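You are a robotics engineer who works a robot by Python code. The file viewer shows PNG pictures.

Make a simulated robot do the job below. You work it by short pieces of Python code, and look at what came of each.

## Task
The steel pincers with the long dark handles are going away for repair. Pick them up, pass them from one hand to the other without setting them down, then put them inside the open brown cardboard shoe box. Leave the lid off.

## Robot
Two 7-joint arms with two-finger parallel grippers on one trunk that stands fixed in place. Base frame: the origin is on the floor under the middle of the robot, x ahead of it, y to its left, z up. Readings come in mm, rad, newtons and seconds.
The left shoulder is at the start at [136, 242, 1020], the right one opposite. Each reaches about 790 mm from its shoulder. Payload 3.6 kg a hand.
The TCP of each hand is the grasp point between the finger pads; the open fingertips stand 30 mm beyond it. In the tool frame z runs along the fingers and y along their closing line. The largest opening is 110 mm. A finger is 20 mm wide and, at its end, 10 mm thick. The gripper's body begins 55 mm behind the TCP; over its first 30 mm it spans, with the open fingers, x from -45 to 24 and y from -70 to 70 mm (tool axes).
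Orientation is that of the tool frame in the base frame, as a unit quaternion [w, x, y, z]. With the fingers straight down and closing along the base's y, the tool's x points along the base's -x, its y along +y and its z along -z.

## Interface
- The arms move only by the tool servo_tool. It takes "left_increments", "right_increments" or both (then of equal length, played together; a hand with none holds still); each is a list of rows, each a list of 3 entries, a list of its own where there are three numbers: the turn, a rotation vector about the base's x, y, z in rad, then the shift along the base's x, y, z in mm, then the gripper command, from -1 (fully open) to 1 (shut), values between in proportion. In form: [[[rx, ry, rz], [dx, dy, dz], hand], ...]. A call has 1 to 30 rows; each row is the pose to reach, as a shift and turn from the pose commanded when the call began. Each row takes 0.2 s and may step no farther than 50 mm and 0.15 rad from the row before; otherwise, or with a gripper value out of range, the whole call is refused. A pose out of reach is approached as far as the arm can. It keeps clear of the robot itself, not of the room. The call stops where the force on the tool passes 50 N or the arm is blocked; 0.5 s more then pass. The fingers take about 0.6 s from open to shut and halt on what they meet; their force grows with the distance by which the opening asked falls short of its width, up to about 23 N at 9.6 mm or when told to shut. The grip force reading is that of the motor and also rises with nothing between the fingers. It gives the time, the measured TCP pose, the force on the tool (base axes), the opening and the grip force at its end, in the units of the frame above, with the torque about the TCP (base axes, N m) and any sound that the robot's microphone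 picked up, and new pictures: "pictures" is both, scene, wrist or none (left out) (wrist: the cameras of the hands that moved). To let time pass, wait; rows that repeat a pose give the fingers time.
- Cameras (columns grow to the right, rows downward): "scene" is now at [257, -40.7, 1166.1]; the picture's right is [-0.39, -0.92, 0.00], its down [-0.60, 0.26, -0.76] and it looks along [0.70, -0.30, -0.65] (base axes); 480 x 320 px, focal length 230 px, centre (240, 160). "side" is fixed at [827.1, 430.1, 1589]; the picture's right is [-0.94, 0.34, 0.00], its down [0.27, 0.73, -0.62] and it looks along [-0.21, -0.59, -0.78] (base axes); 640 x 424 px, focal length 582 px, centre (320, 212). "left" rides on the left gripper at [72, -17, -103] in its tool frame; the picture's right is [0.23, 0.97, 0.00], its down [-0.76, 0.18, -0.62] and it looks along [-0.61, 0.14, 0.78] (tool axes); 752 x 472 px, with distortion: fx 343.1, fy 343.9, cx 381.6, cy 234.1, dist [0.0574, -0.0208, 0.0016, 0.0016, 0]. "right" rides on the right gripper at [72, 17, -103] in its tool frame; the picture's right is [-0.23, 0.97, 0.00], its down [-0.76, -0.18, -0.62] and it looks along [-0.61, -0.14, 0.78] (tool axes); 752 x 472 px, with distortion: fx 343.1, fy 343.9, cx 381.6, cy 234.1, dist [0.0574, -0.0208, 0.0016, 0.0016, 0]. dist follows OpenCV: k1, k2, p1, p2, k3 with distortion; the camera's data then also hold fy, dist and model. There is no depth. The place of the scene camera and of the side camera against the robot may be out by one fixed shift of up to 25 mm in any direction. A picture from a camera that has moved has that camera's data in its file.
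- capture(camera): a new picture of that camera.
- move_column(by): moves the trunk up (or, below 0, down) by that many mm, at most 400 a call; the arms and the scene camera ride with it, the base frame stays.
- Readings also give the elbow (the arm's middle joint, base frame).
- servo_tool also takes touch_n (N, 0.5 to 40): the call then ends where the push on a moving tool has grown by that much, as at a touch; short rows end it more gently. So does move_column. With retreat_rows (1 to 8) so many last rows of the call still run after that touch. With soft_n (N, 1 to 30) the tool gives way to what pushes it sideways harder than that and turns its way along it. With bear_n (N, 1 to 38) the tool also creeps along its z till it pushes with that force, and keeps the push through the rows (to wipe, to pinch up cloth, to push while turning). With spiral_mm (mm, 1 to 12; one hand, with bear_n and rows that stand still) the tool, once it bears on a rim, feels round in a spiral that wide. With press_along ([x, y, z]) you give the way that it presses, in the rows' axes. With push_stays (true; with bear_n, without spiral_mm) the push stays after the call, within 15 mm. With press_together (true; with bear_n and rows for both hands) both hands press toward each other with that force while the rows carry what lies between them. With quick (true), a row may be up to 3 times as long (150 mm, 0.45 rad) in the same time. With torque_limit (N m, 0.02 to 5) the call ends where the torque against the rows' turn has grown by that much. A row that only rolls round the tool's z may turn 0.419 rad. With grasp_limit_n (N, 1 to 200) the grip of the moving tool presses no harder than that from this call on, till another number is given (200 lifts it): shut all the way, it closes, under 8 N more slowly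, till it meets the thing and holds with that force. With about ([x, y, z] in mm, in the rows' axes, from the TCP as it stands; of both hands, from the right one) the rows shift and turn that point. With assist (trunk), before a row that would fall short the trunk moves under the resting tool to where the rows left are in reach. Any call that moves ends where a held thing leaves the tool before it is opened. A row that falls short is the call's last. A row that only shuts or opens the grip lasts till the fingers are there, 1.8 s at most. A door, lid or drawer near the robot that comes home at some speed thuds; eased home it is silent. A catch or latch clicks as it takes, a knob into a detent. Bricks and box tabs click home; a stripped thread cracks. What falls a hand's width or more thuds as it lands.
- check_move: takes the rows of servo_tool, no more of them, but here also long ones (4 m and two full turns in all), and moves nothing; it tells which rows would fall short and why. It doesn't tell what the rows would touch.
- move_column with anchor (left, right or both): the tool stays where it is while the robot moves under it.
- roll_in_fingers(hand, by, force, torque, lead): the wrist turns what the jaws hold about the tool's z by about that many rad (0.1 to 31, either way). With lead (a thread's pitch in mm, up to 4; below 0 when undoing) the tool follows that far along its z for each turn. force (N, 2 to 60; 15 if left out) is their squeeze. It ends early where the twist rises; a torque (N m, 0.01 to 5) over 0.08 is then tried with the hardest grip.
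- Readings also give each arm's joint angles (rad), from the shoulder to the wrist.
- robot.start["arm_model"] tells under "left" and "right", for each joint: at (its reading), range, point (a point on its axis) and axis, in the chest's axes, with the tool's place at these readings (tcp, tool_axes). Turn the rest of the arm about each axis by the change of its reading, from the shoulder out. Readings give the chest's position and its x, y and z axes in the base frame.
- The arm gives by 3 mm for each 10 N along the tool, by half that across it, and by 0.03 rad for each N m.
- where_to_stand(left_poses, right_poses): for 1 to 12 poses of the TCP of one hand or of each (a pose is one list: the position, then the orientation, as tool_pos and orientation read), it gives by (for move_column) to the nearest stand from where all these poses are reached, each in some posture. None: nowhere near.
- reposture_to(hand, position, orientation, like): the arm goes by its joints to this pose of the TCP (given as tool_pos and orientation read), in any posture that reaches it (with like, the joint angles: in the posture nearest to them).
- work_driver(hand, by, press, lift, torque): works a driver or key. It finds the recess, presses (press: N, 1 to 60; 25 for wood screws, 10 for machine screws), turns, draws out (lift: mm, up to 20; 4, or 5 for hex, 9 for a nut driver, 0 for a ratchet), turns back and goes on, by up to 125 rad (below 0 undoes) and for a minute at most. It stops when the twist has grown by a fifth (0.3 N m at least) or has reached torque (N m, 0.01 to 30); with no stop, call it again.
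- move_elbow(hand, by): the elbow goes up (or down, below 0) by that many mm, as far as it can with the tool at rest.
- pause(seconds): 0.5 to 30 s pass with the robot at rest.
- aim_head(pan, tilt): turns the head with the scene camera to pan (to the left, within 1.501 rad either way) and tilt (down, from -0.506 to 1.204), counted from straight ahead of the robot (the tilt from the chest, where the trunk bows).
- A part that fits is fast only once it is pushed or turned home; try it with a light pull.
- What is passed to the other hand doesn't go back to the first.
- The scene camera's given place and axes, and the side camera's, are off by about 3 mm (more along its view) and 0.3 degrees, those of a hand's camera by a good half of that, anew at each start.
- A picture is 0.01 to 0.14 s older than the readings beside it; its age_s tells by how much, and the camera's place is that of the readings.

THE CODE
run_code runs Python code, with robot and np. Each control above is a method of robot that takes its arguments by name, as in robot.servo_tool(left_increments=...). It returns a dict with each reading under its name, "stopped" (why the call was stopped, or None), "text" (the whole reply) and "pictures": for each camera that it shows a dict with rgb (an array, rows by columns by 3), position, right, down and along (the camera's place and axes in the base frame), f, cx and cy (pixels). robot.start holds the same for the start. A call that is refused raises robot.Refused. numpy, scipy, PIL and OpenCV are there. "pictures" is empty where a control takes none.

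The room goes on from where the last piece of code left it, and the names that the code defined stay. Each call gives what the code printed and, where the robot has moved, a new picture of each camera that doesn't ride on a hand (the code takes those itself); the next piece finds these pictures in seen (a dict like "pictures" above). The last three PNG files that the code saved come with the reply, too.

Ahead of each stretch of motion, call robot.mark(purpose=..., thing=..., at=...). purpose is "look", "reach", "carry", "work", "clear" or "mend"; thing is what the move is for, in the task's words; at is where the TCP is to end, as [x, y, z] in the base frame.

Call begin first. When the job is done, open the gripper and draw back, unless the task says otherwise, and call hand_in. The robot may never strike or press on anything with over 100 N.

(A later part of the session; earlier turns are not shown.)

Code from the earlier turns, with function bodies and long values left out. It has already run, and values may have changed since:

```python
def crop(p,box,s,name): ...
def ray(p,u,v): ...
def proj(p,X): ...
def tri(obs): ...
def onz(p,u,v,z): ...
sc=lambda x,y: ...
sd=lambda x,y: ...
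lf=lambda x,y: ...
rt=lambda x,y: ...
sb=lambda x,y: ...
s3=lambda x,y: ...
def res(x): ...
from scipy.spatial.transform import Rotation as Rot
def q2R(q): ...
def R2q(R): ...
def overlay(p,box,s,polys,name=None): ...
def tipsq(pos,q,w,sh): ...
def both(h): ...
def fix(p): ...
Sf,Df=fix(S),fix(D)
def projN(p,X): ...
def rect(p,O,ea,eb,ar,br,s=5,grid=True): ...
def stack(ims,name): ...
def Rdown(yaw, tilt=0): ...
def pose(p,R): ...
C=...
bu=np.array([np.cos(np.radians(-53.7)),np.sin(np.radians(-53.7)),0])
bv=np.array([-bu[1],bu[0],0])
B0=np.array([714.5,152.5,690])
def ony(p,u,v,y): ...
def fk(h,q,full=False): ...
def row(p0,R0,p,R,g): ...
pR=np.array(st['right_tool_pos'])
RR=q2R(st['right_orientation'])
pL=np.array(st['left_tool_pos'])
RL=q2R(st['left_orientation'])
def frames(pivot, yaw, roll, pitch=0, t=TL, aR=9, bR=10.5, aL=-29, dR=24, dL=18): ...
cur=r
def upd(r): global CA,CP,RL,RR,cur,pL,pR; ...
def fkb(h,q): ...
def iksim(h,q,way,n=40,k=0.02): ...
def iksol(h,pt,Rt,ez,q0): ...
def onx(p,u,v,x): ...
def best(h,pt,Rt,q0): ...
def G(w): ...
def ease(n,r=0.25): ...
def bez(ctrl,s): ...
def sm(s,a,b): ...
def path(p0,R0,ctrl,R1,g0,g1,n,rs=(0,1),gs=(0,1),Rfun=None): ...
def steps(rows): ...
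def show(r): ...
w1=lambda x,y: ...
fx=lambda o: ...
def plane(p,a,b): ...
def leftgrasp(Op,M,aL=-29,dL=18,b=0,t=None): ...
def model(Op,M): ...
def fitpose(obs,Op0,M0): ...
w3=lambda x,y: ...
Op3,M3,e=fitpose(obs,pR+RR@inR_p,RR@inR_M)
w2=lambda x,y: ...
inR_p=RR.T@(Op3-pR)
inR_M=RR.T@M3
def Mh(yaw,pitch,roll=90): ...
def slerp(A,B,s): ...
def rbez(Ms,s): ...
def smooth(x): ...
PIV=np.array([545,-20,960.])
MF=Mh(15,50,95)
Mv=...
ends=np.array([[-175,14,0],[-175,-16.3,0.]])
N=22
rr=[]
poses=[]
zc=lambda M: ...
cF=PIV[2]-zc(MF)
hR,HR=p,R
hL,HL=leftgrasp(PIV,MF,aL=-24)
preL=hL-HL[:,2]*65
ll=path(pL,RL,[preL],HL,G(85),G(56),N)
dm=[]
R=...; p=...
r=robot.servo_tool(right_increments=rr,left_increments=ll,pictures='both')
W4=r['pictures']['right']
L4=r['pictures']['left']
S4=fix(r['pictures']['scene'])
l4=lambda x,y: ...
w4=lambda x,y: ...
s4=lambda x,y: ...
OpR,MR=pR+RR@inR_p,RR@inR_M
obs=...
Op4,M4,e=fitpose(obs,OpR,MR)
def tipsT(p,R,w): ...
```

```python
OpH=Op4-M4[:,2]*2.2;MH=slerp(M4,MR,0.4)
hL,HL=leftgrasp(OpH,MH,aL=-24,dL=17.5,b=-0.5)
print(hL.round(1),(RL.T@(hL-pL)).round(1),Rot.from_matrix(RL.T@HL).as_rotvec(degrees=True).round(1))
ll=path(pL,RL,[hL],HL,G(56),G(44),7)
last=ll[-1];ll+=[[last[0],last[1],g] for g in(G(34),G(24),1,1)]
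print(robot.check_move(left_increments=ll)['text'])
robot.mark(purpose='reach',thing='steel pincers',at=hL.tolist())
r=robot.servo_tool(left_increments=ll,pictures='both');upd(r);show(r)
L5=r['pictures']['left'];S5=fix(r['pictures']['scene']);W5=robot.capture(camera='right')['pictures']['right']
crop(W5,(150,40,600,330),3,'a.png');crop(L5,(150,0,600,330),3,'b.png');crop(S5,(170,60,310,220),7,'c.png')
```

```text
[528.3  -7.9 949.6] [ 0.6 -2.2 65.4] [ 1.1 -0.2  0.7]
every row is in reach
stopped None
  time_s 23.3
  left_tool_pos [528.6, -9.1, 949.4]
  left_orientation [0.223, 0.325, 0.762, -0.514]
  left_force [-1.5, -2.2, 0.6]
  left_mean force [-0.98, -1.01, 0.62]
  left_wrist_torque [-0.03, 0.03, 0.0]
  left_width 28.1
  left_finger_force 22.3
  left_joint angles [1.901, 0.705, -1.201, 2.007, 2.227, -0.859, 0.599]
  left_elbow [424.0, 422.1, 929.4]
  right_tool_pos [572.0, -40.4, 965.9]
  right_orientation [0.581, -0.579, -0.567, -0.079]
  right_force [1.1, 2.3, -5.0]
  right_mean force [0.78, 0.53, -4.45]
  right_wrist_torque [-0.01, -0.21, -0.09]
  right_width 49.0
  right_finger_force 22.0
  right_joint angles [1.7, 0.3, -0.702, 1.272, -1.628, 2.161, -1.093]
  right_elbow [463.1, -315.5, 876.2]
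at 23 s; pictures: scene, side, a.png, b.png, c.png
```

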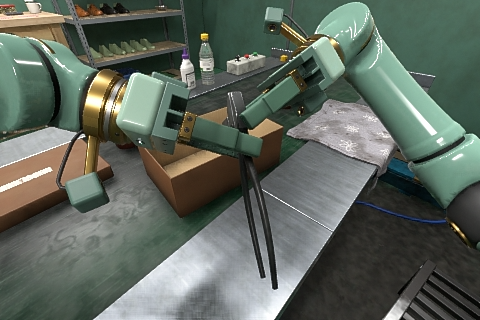

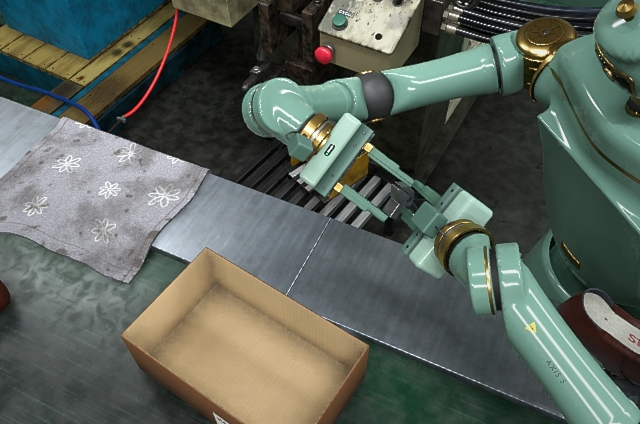

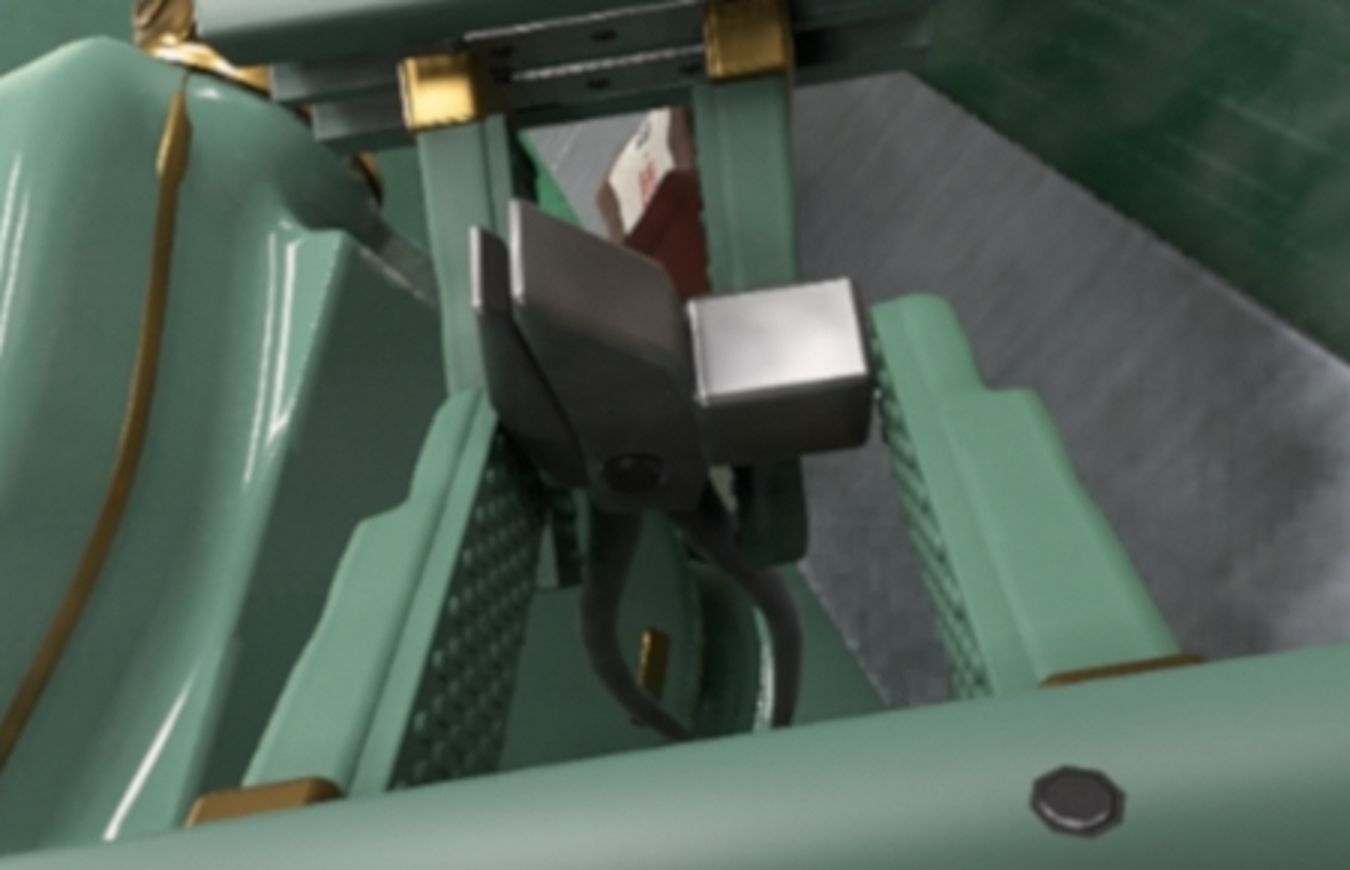

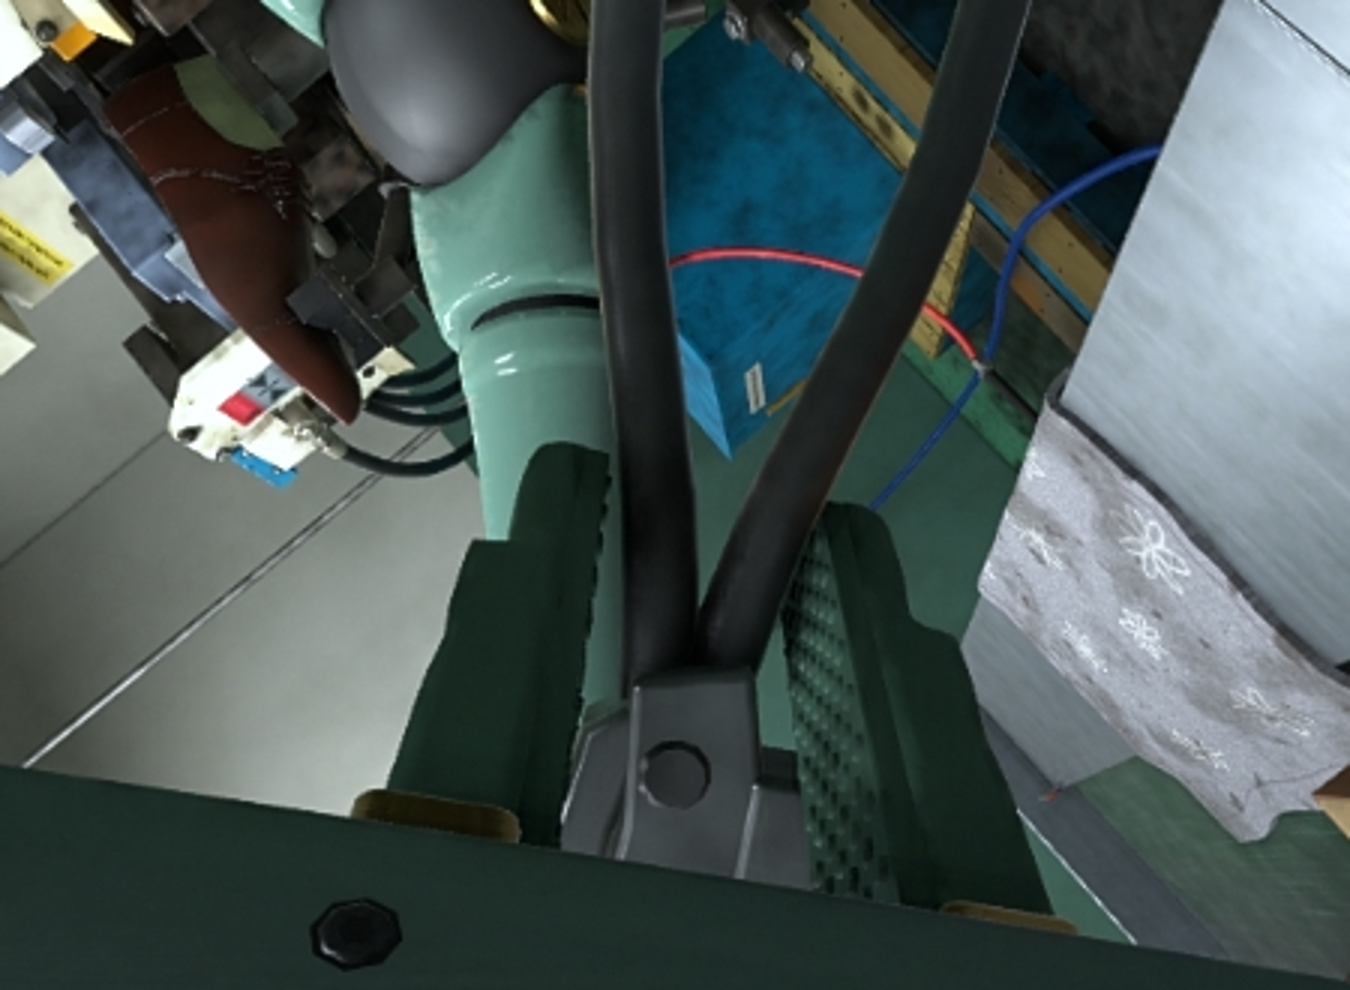

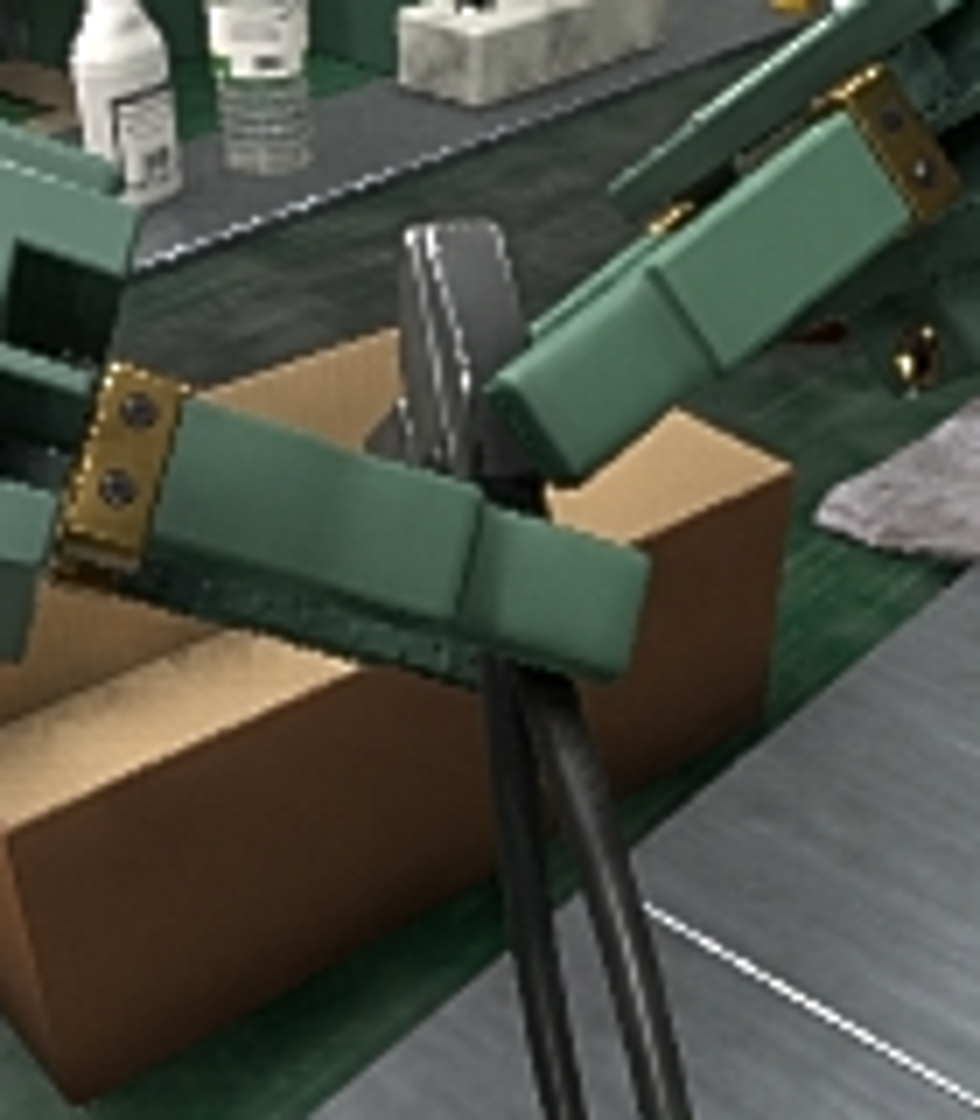

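```python
rr=[row(pR,RR,pR,RR,g) for g in(G(50),G(66),G(78))]+path(pR,RR,[pR-RR[:,2]*70],RR,G(78),G(95),6)
print(robot.check_move(right_increments=rr)['text'])
robot.mark(purpose='clear',thing='steel pincers',at=(pR-RR[:,2]*70).tolist())
r=robot.servo_tool(right_increments=rr,pictures='both');upd(r);show(r)
L6=robot.capture(camera='left')['pictures']['left'];S6=fix(r['pictures']['scene']);W6=r['pictures']['right']
crop(L6,(150,0,600,330),3,'b.png');crop(S6,(140,60,340,320),5,'c.png')
print('box B',tri([l4(1110,457),(Df,206.3-.5,247-.5),(Sf,584/3-.5,381/3-.5)]))
```

```text
every row is in reach
stopped None
  time_s 26.3
  left_tool_pos [529.6, -8.4, 947.8]
  left_orientation [0.223, 0.325, 0.763, -0.512]
  left_force [0.2, 0.3, -0.6]
  left_wrist_torque [0.04, -0.01, -0.04]
  left_width 27.8
  left_finger_force 22.6
  left_joint angles [1.901, 0.707, -1.203, 2.007, 2.227, -0.86, 0.6]
  left_elbow [424.3, 423.2, 934.7]
  right_tool_pos [608.9, -94.4, 988.5]
  right_orientation [0.582, -0.577, -0.568, -0.08]
  right_force [0.2, -0.6, -0.1]
  right_wrist_torque [0.01, 0.04, 0.01]
  right_width 95.1
  right_finger_force 0.0
  right_joint angles [1.876, 0.356, -0.84, 0.986, -1.642, 2.398, -1.408]
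  right_elbow [467.5, -328.7, 931.3]
box B (array([ 819.8, -145. ,  803.1]), [2.7, 3.5, 1.3])
at 26 s; pictures: scene, side, b.png, c.png
```

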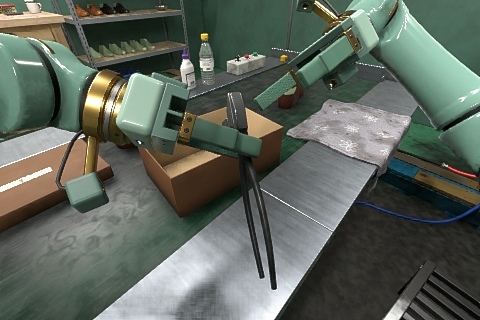

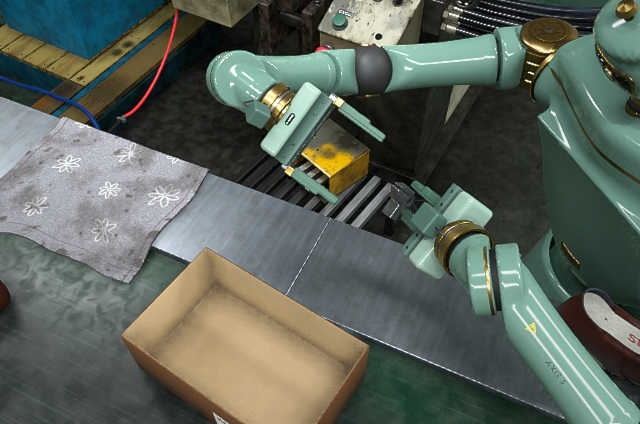

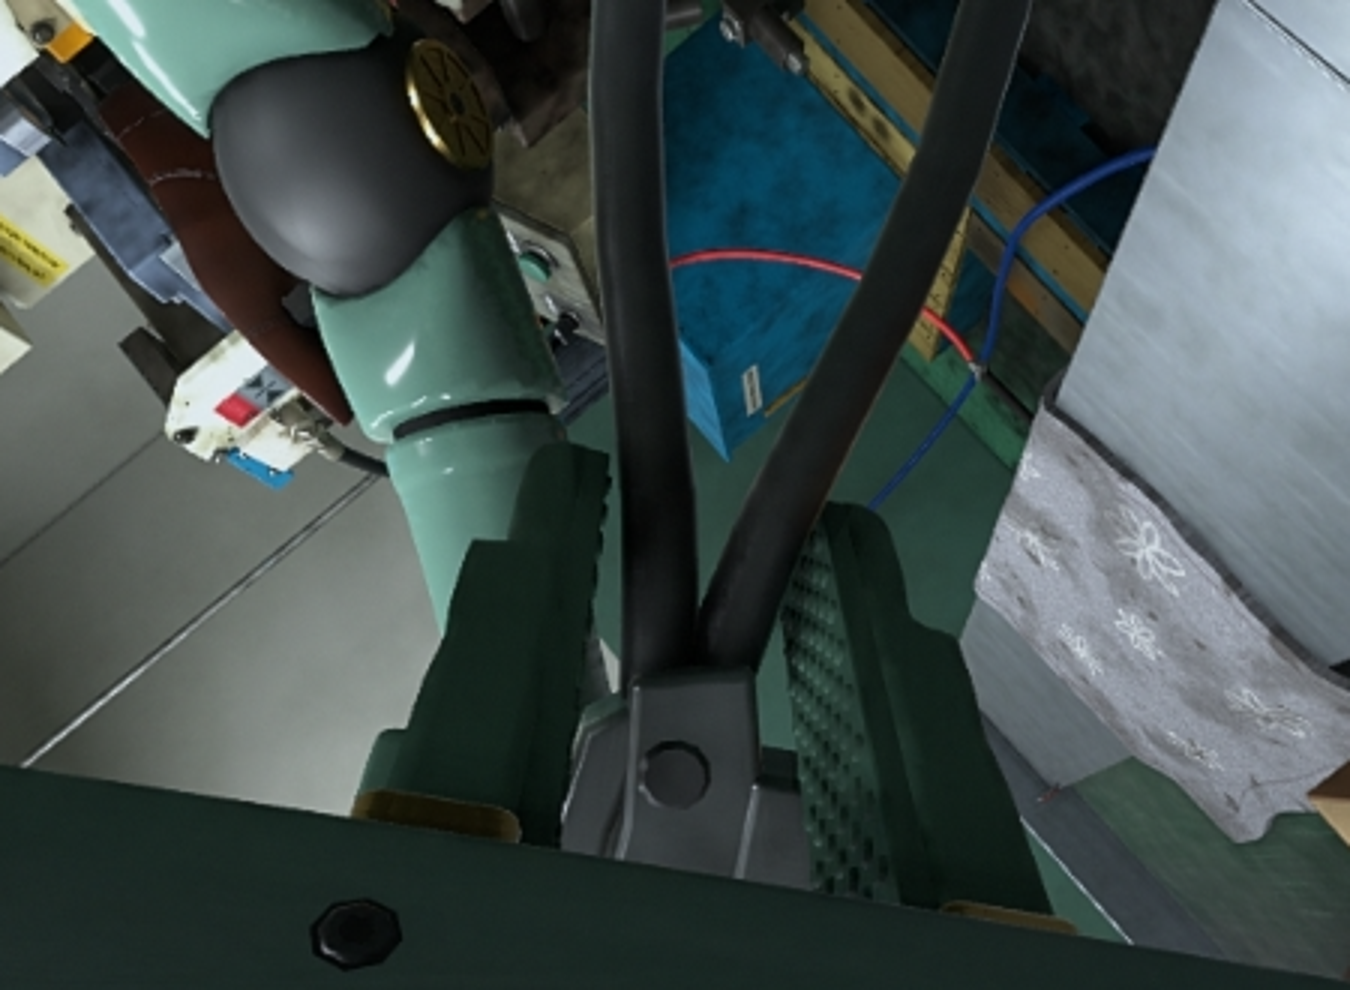

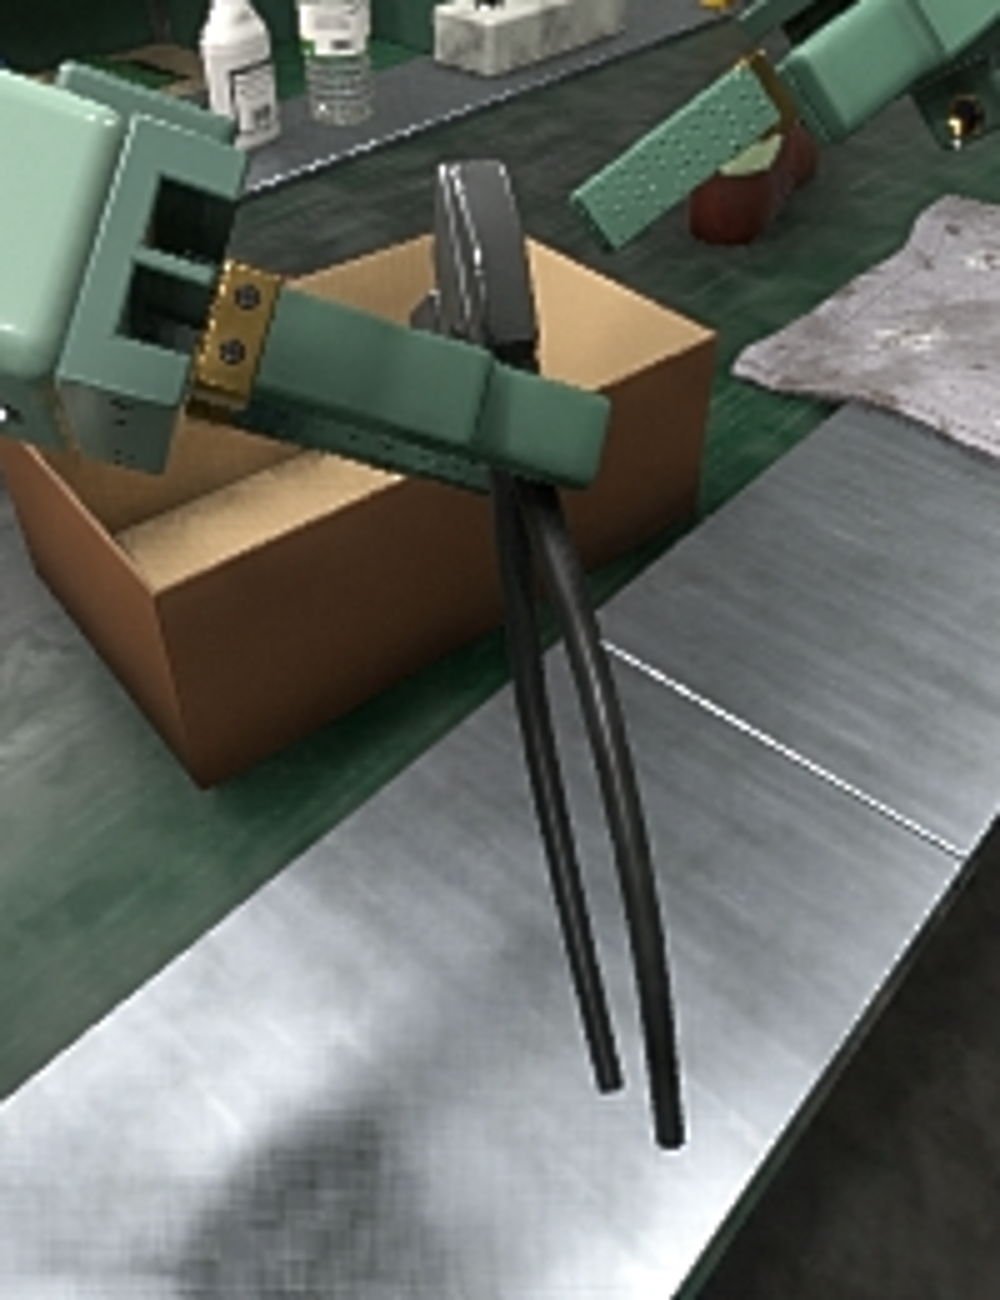

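```python
l6=lambda x,y:(L6,150+x/3-.5,y/3-.5);s6=lambda x,y:(S6,140+x/5-.5,60+y/5-.5)
inL_p0=q2R([0.223,0.325,0.762,-0.514]).T@(OpH-np.array([528.6,-9.1,949.4]));inL_M0=q2R([0.223,0.325,0.762,-0.514]).T@MH
obs=[(*l6(676,775),(0,0,8.5),1),(*l6(636,683),(-9.7,-7,8),1),(*l6(752,673),(-14,8,8),1),(*l6(757,787),(-1.5,11.3,8),1),(*l6(587,728),(-1,-12.3,7),.5),
(*s6(609,1090),(-175,14,0),.5),(*s6(670,1146),(-175,-16.3,0),.5)]
Op6,M6,e=fitpose(obs,pL+RL@inL_p0,RL@inL_M0)
print(inL_p0.round(1),(RL.T@(Op6-pL)).round(1),e,Rot.from_matrix((RL@inL_M0).T@M6).as_rotvec(degrees=True).round(1))
inL_p=(inL_p0+RL.T@(Op6-pL))/2;inL_M=slerp(inL_M0,RL.T@M6,.5)
for x in(-10,10): print('tip corner in pincers frame',(inL_M.T@(np.array([x,0,30])-inL_p)).round(1))
overlay(L6,(280,0,520,300),4,model(pL+RL@inL_p,RL@inL_M)+tipsT(pL,RL,27.8),'a.png')
def boxc(X): X=np.array(X)-B0;return np.array([X@bu,X@bv,X[2]+B0[2]])
print([boxc(c).round() for c in C])
def handpts(p,R,w):
    return np.array([p+R@[x,y,z] for x,y,z in [(a,s*(w/2+10),30) for a in(-10,10) for s in(-1,1)]+[(a,b,c) for a in(-45,24) for b in(-62,62) for c in(-55,-80,-105)]+[(a,b,c) for a,c in((93,-88),(108,-110),(55,-115)) for b in(-40,8)]+[(-55,0,-130),(-55,0,-170)]])
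def placepose(d,lat,yaw=-58,dip=2):
    # pincers level (handles dipped a little), n up, handles along yaw
    a=-np.array([np.cos(np.radians(yaw))*np.cos(np.radians(dip)),np.sin(np.radians(yaw))*np.cos(np.radians(dip)),-np.sin(np.radians(dip))])
    n=np.array([0,0,1.]);n=n-a*(a@n);n/=np.linalg.norm(n);M=np.column_stack([a,np.cross(n,a),n])
    R=M@inL_M.T;Opp=B0+bu*d+bv*lat;p=Opp-R@inL_p
    p[2]+=691.5-min(x[2] for x in handpts(p,R,28)[:4])
    return p,R
pB,RB=placepose(98,3)
print(pB.round(),np.degrees(np.arccos(-RB[2,2])).round(1))
print('pincers',[boxc(pB+RB@(inL_p+inL_M@np.array(m,float))).round().tolist() for m in[(40,-6,0),(7,34,0),(0,0,0),(-175,14,0),(-175,-16,0)]])
print('hand',[boxc(x).round().tolist() for x in handpts(pB,RB,50)])
```

```text
[-21.1   0.6   5.9] [-17.8   1.   -1.5] [-1.7 -1.1 -0.6  0.3  1.1  1.5  1.2 -1.8 -0.1  1.8 -2.2  0.7  1.5 -1.3] [20.6 -1.3  0.8]
tip corner in pincers frame [-20.9  -4.4 -20.2]
tip corner in pincers frame [-38.8  -2.6 -11.5]
[array([ -2., -93., 797.]), array([302., -94., 802.]), array([306.,  94., 797.]), array([ -1.,  96., 797.])]
[783.  60. 727.] 26.4
pincers [[59.0, 12.0, 718.0], [88.0, -30.0, 717.0], [98.0, 3.0, 717.0], [271.0, -24.0, 711.0], [274.0, 6.0, 711.0]]
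hand [[122.0, 40.0, 702.0], [115.0, -28.0, 689.0], [140.0, 37.0, 710.0], [133.0, -32.0, 698.0], [56.0, 61.0, 769.0], [46.0, 58.0, 792.0], [35.0, 55.0, 814.0], [45.0, -60.0, 747.0], [35.0, -63.0, 769.0], [24.0, -67.0, 791.0], [118.0, 50.0, 797.0], [108.0, 47.0, 820.0], [97.0, 44.0, 842.0], [107.0, -71.0, 774.0], [97.0, -74.0, 797.0], [86.0, -78.0, 819.0], [165.0, 14.0, 851.0], [160.0, -33.0, 842.0], [169.0, 8.0, 876.0], [165.0, -39.0, 868.0], [119.0, 16.0, 859.0], [115.0, -31.0, 851.0], [10.0, -8.0, 821.0], [-7.0, -13.0, 857.0]]
at 26 s; pictures: a.png
```

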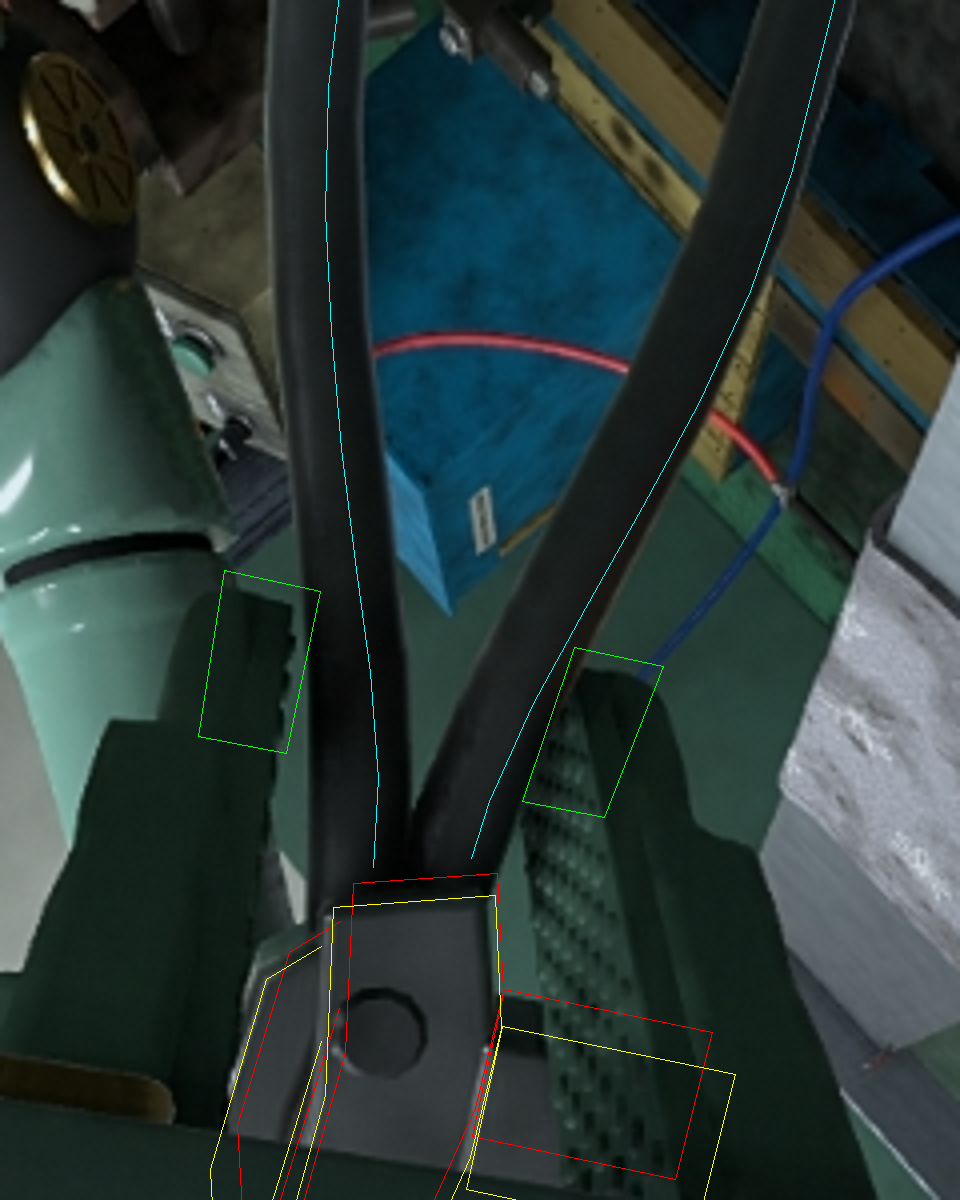

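```python
overlay(W6,(250,0,520,260),5,model(pL+RL@inL_p0,RL@inL_M0)+tipsT(pL,RL,27.8),'a.png')
overlay(L6,(280,0,520,300),4,model(pL+RL@inL_p0,RL@inL_M0)+tipsT(pL,RL,27.8),'b.png')
overlay(S6,(140,60,340,320),5,model(pL+RL@inL_p0,RL@inL_M0)+tipsT(pL,RL,27.8),'c.png')
```

```text
at 26 s; pictures: a.png, b.png, c.png
```

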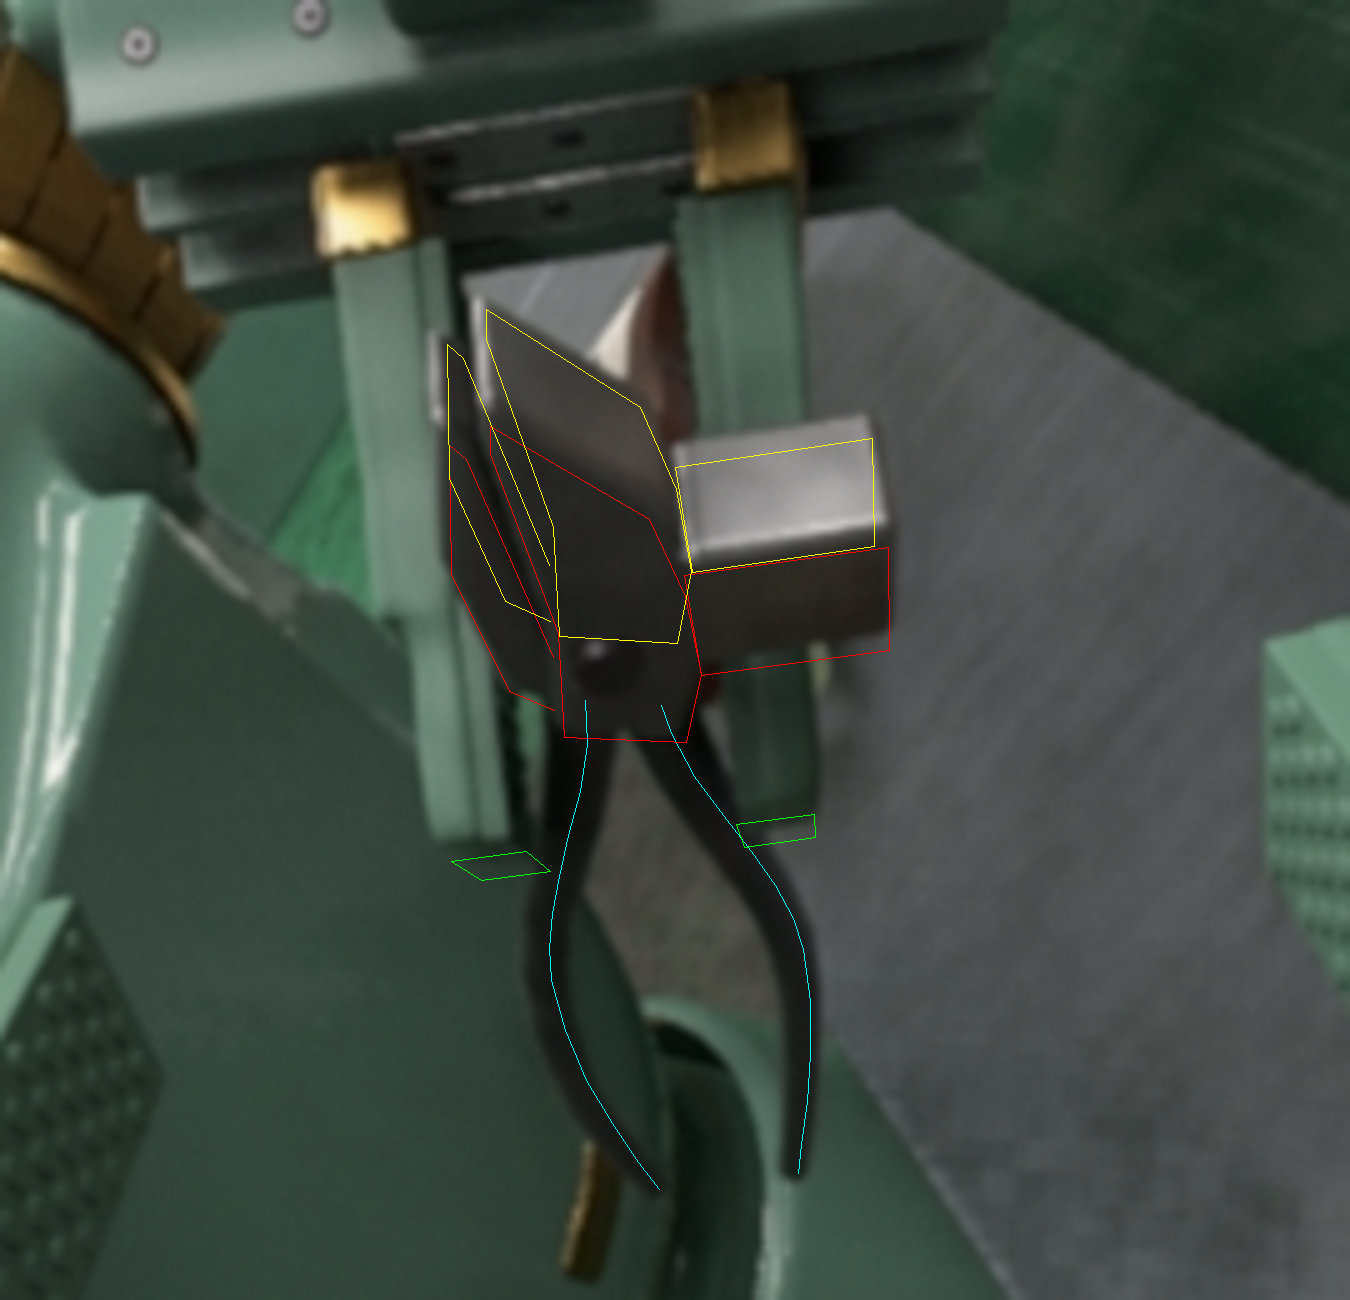

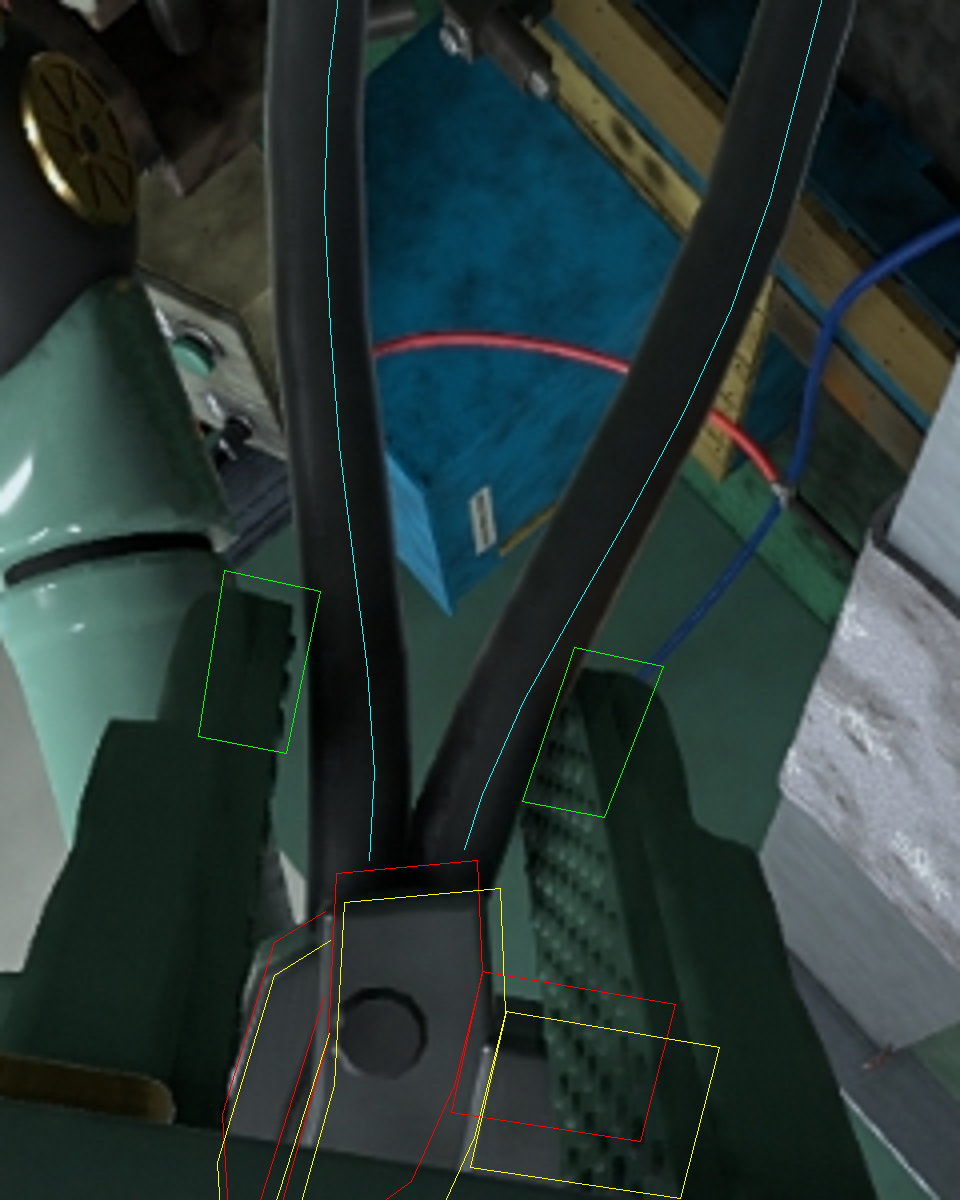

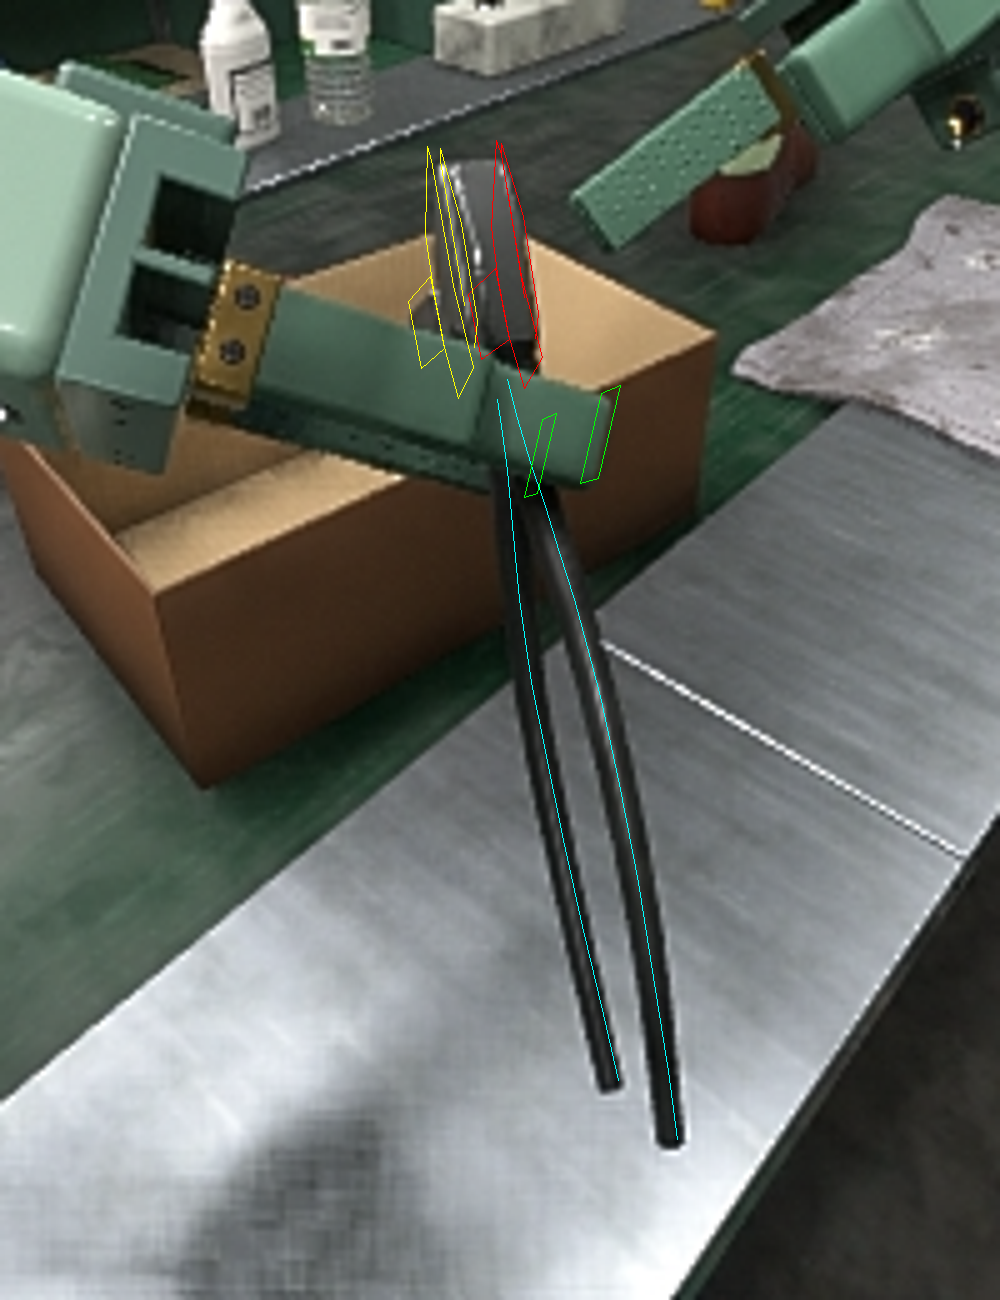

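```python
inL_p,inL_M=inL_p0,inL_M0
pB,RB=placepose(101,4)
print(pB.round(),np.degrees(np.arccos(-RB[2,2])).round(1))
print('pincers',[boxc(pB+RB@(inL_p+inL_M@np.array(m,float))).round().tolist() for m in[(40,-6,0),(7,34,0),(0,0,0),(-175,14,0),(-175,-16,0)]])
print('hand',[boxc(x).round().tolist() for x in handpts(pB,RB,50) if x[2]<830])
aB=pB+[0,0,135]
print(Rot.from_matrix(RB@RL.T).as_rotvec().round(2))
N=28
ll=path(pL,RL,[pL+[10,70,20],aB+[-70,15,85],aB],RB,1,1,N,rs=(0,0.95))
restp=np.array([545,-300,975.]);restR=Rdown(55,20)
rr=path(pR,RR,[pR+[10,-110,10],restp],restR,G(95),-1,14);rr+=[rr[-1]]*(N-14)
print(steps(ll),steps(rr))
print(robot.check_move(left_increments=ll,right_increments=rr)['text'])
print(robot.check_move(left_increments=ll+[row(pL,RL,pB,RB,1),row(pL,RL,aB,RB,0)])['text'])
def prow(p0,R0,x): return p0+x[1],Rot.from_rotvec(x[0]).as_matrix()@R0
for a,b in zip(ll,rr):
    p,R=prow(pL,RL,a);p2,R2=prow(pR,RR,b)
    pp=np.array([x for poly,_ in model(p+R@inL_p,R@inL_M) for x in poly]);hp=handpts(p,R,28);rp=handpts(p2,R2,110)
    allp=np.vstack([pp,hp]);bc=np.array([boxc(x) for x in allp]);over=(bc[:,0]>-25)&(bc[:,0]<330)&(abs(bc[:,1])<120)
    print(p.round(),'n.g',round((R@inL_M)[2,2],2),'end',pp[12].round(),'dR',round(min(np.linalg.norm(allp-x,axis=1).min() for x in rp)),'zmin',allp[:,2].min().round(),'over box',bc[over,2].min().round() if over.any() else None)
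for o in iksim('left',cur['left_joint angles'],[prow(pL,RL,x) for x in ll[3::4]]+[(pB,RB)],n=10):print(o)
```

```text
[787.  59. 723.] 23.7
pincers [[62.0, 13.0, 711.0], [91.0, -29.0, 709.0], [101.0, 4.0, 709.0], [274.0, -23.0, 703.0], [277.0, 7.0, 703.0]]
hand [[124.0, 38.0, 692.0], [118.0, -32.0, 691.0], [142.0, 37.0, 700.0], [136.0, -33.0, 699.0], [60.0, 70.0, 756.0], [50.0, 71.0, 779.0], [40.0, 71.0, 801.0], [50.0, -54.0, 755.0], [40.0, -53.0, 778.0], [30.0, -52.0, 801.0], [123.0, 65.0, 783.0], [113.0, 65.0, 806.0], [103.0, 66.0, 829.0], [113.0, -59.0, 783.0], [103.0, -58.0, 806.0], [93.0, -58.0, 829.0], [16.0, 11.0, 820.0]]
[-0.15  1.94  2.05]
(np.float64(16.0), 0.132) (np.float64(20.4), 0.108)
every row is in reach
every row is in reach
[530.  -7. 948.] n.g 0.05 end [424. -52. 838.] dR 75 zmin 818.0 over box None
[531.  -4. 949.] n.g 0.06 end [422. -53. 842.] dR 85 zmin 822.0 over box None
[532.   1. 950.] n.g 0.07 end [422. -54. 848.] dR 94 zmin 827.0 over box None
[534.   6. 951.] n.g 0.09 end [422. -56. 856.] dR 105 zmin 833.0 over box None
[538.  12. 953.] n.g 0.12 end [424. -59. 865.] dR 118 zmin 842.0 over box None
[544.  19. 954.] n.g 0.16 end [430. -62. 876.] dR 136 zmin 851.0 over box None
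[552.  26. 954.] n.g 0.21 end [439. -67. 887.] dR 152 zmin 862.0 over box None
[561.  32. 954.] n.g 0.26 end [452. -72. 898.] dR 152 zmin 872.0 over box None
[571.  37. 954.] n.g 0.32 end [468. -76. 908.] dR 149 zmin 881.0 over box None
[582.  42. 953.] n.g 0.38 end [487. -81. 917.] dR 142 zmin 890.0 over box 964.0
[595.  47. 951.] n.g 0.44 end [509. -85. 924.] dR 142 zmin 898.0 over box 918.0
[608.  51. 949.] n.g 0.51 end [533. -89. 930.] dR 149 zmin 904.0 over box 913.0
[622.  54. 946.] n.g 0.57 end [559. -93. 934.] dR 160 zmin 906.0 over box 906.0
[636.  57. 942.] n.g 0.63 end [587. -95. 937.] dR 174 zmin 902.0 over box 902.0
[650.  60. 938.] n.g 0.69 end [616. -97. 938.] dR 186 zmin 898.0 over box 898.0
[665.  62. 933.] n.g 0.75 end [646. -97. 936.] dR 199 zmin 893.0 over box 893.0
[680.  63. 928.] n.g 0.81 end [677. -97. 933.] dR 217 zmin 888.0 over box 888.0
[695.  64. 922.] n.g 0.86 end [707. -95. 928.] dR 237 zmin 883.0 over box 883.0
[709.  65. 915.] n.g 0.9 end [737. -93. 920.] dR 251 zmin 877.0 over box 877.0
[724.  65. 908.] n.g 0.93 end [767. -89. 911.] dR 266 zmin 871.0 over box 871.0
[737.  65. 900.] n.g 0.96 end [795. -84. 899.] dR 284 zmin 864.0 over box 864.0
[750.  64. 891.] n.g 0.98 end [822. -79. 886.] dR 304 zmin 856.0 over box 856.0
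[761.  63. 883.] n.g 0.99 end [845. -73. 872.] dR 324 zmin 849.0 over box 849.0
[770.  62. 876.] n.g 1.0 end [862. -68. 859.] dR 339 zmin 843.0 over box 843.0
[777.  61. 869.] n.g 1.0 end [874. -64. 849.] dR 343 zmin 837.0 over box 837.0
[782.  60. 864.] n.g 1.0 end [879. -65. 844.] dR 346 zmin 832.0 over box 832.0
[785.  60. 860.] n.g 1.0 end [882. -66. 840.] dR 349 zmin 829.0 over box 829.0
[787.  59. 858.] n.g 1.0 end [884. -66. 838.] dR 350 zmin 826.0 over box 826.0
([1.9, 0.76, -1.2, 2.06, 2.11, -0.82, 0.88], np.float64(0.45), 40, [413.0, 437.0, 935.0], np.float64(0.0))
([2.03, 0.84, -1.3, 2.1, 1.9, -0.77, 1.51], np.float64(0.42), 38, [398.0, 455.0, 961.0], np.float64(0.0))
([2.14, 0.8, -1.41, 2.0, 1.79, -0.89, 2.13], np.float64(0.42), 38, [404.0, 446.0, 986.0], np.float64(0.0))
([2.24, 0.67, -1.52, 1.76, 1.88, -1.06, 2.59], np.float64(0.41), 44, [424.0, 413.0, 1010.0], np.float64(0.0))
([2.32, 0.46, -1.71, 1.37, 2.14, -1.18, 2.87], np.float64(0.13), 52, [448.0, 354.0, 1036.0], np.float64(0.0))
([2.3, 0.17, -1.88, 0.8, 2.52, -1.41, 3.0], np.float64(0.0), 58, [471.0, 266.0, 1030.0], np.float64(0.0))
([2.2, 0.05, -1.79, 0.53, 2.52, -1.53, 3.0], np.float64(0.0), 68, [477.0, 228.0, 1005.0], np.float64(0.0))
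([1.97, 0.08, -1.77, 0.6, 2.29, -1.26, 2.91], np.float64(0.0), 61, [482.0, 238.0, 933.0], np.float64(0.0))
at 26 s; pictures: scene, side
```

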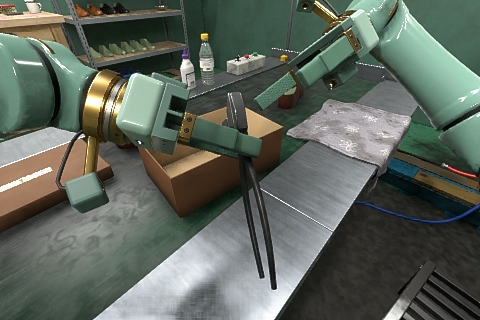

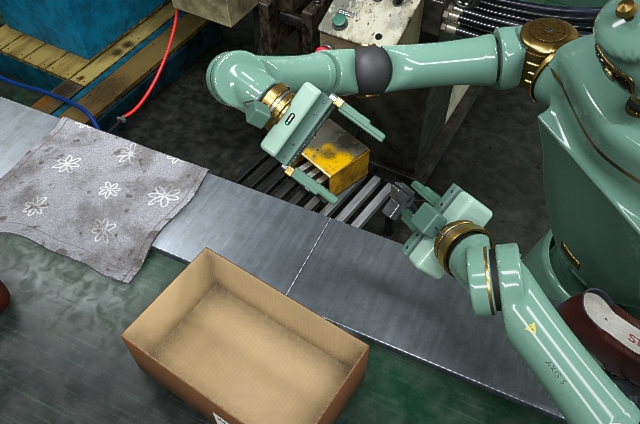

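```python
pB,RB=placepose(101,4,yaw=-59,dip=1);aB=pB+[0,0,135]
ll=path(pL,RL,[pL+[10,70,20],aB+[-70,15,85],aB],RB,1,1,N,rs=(0,0.95))
t=robot.check_move(left_increments=ll,right_increments=rr)['text'];print(t)
assert t.startswith('every')
robot.mark(purpose='carry',thing='steel pincers',at=pB.tolist())
r=robot.servo_tool(left_increments=ll,right_increments=rr,pictures='both');upd(r);show(r)
L7=r['pictures']['left'];S7=fix(r['pictures']['scene']);D7=fix(robot.capture(camera='side')['pictures']['side'])
rim=[(list(np.array(C))+[C[0]],'magenta')]
overlay(L7,(0,0,752,472),2,model(pL+RL@inL_p,RL@inL_M),'a.png')
overlay(S7,(110,60,310,230),6,model(pL+RL@inL_p,RL@inL_M)+rim,'b.png')
overlay(D7,(100,200,420,424),4,model(pL+RL@inL_p,RL@inL_M)+rim,'c.png')
```

```text
every row is in reach
stopped None
  time_s 32.4
  left_tool_pos [785.7, 59.6, 858.7]
  left_orientation [0.101, 0.849, -0.484, 0.186]
  left_force [0.5, 0.4, -3.9]
  left_wrist_torque [0.08, 0.04, -0.04]
  left_width 27.8
  left_finger_force 21.6
  left_joint angles [2.238, 0.068, -1.901, 0.579, 2.609, -1.466, 2.972]
  left_elbow [474.2, 234.2, 1011.2]
  right_tool_pos [546.5, -299.2, 974.6]
  right_orientation [-0.079, 0.876, 0.452, 0.149]
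  right_force [-0.6, -0.6, 0.2]
  right_wrist_torque [0.0, 0.01, -0.05]
  right_width 108.0
  right_finger_force 0.2
  right_joint angles [2.066, 1.066, -0.946, 1.833, -2.196, 2.391, -0.983]
  right_elbow [338.0, -502.8, 980.1]
at 32 s; pictures: scene, side, a.png, b.png, c.png
```

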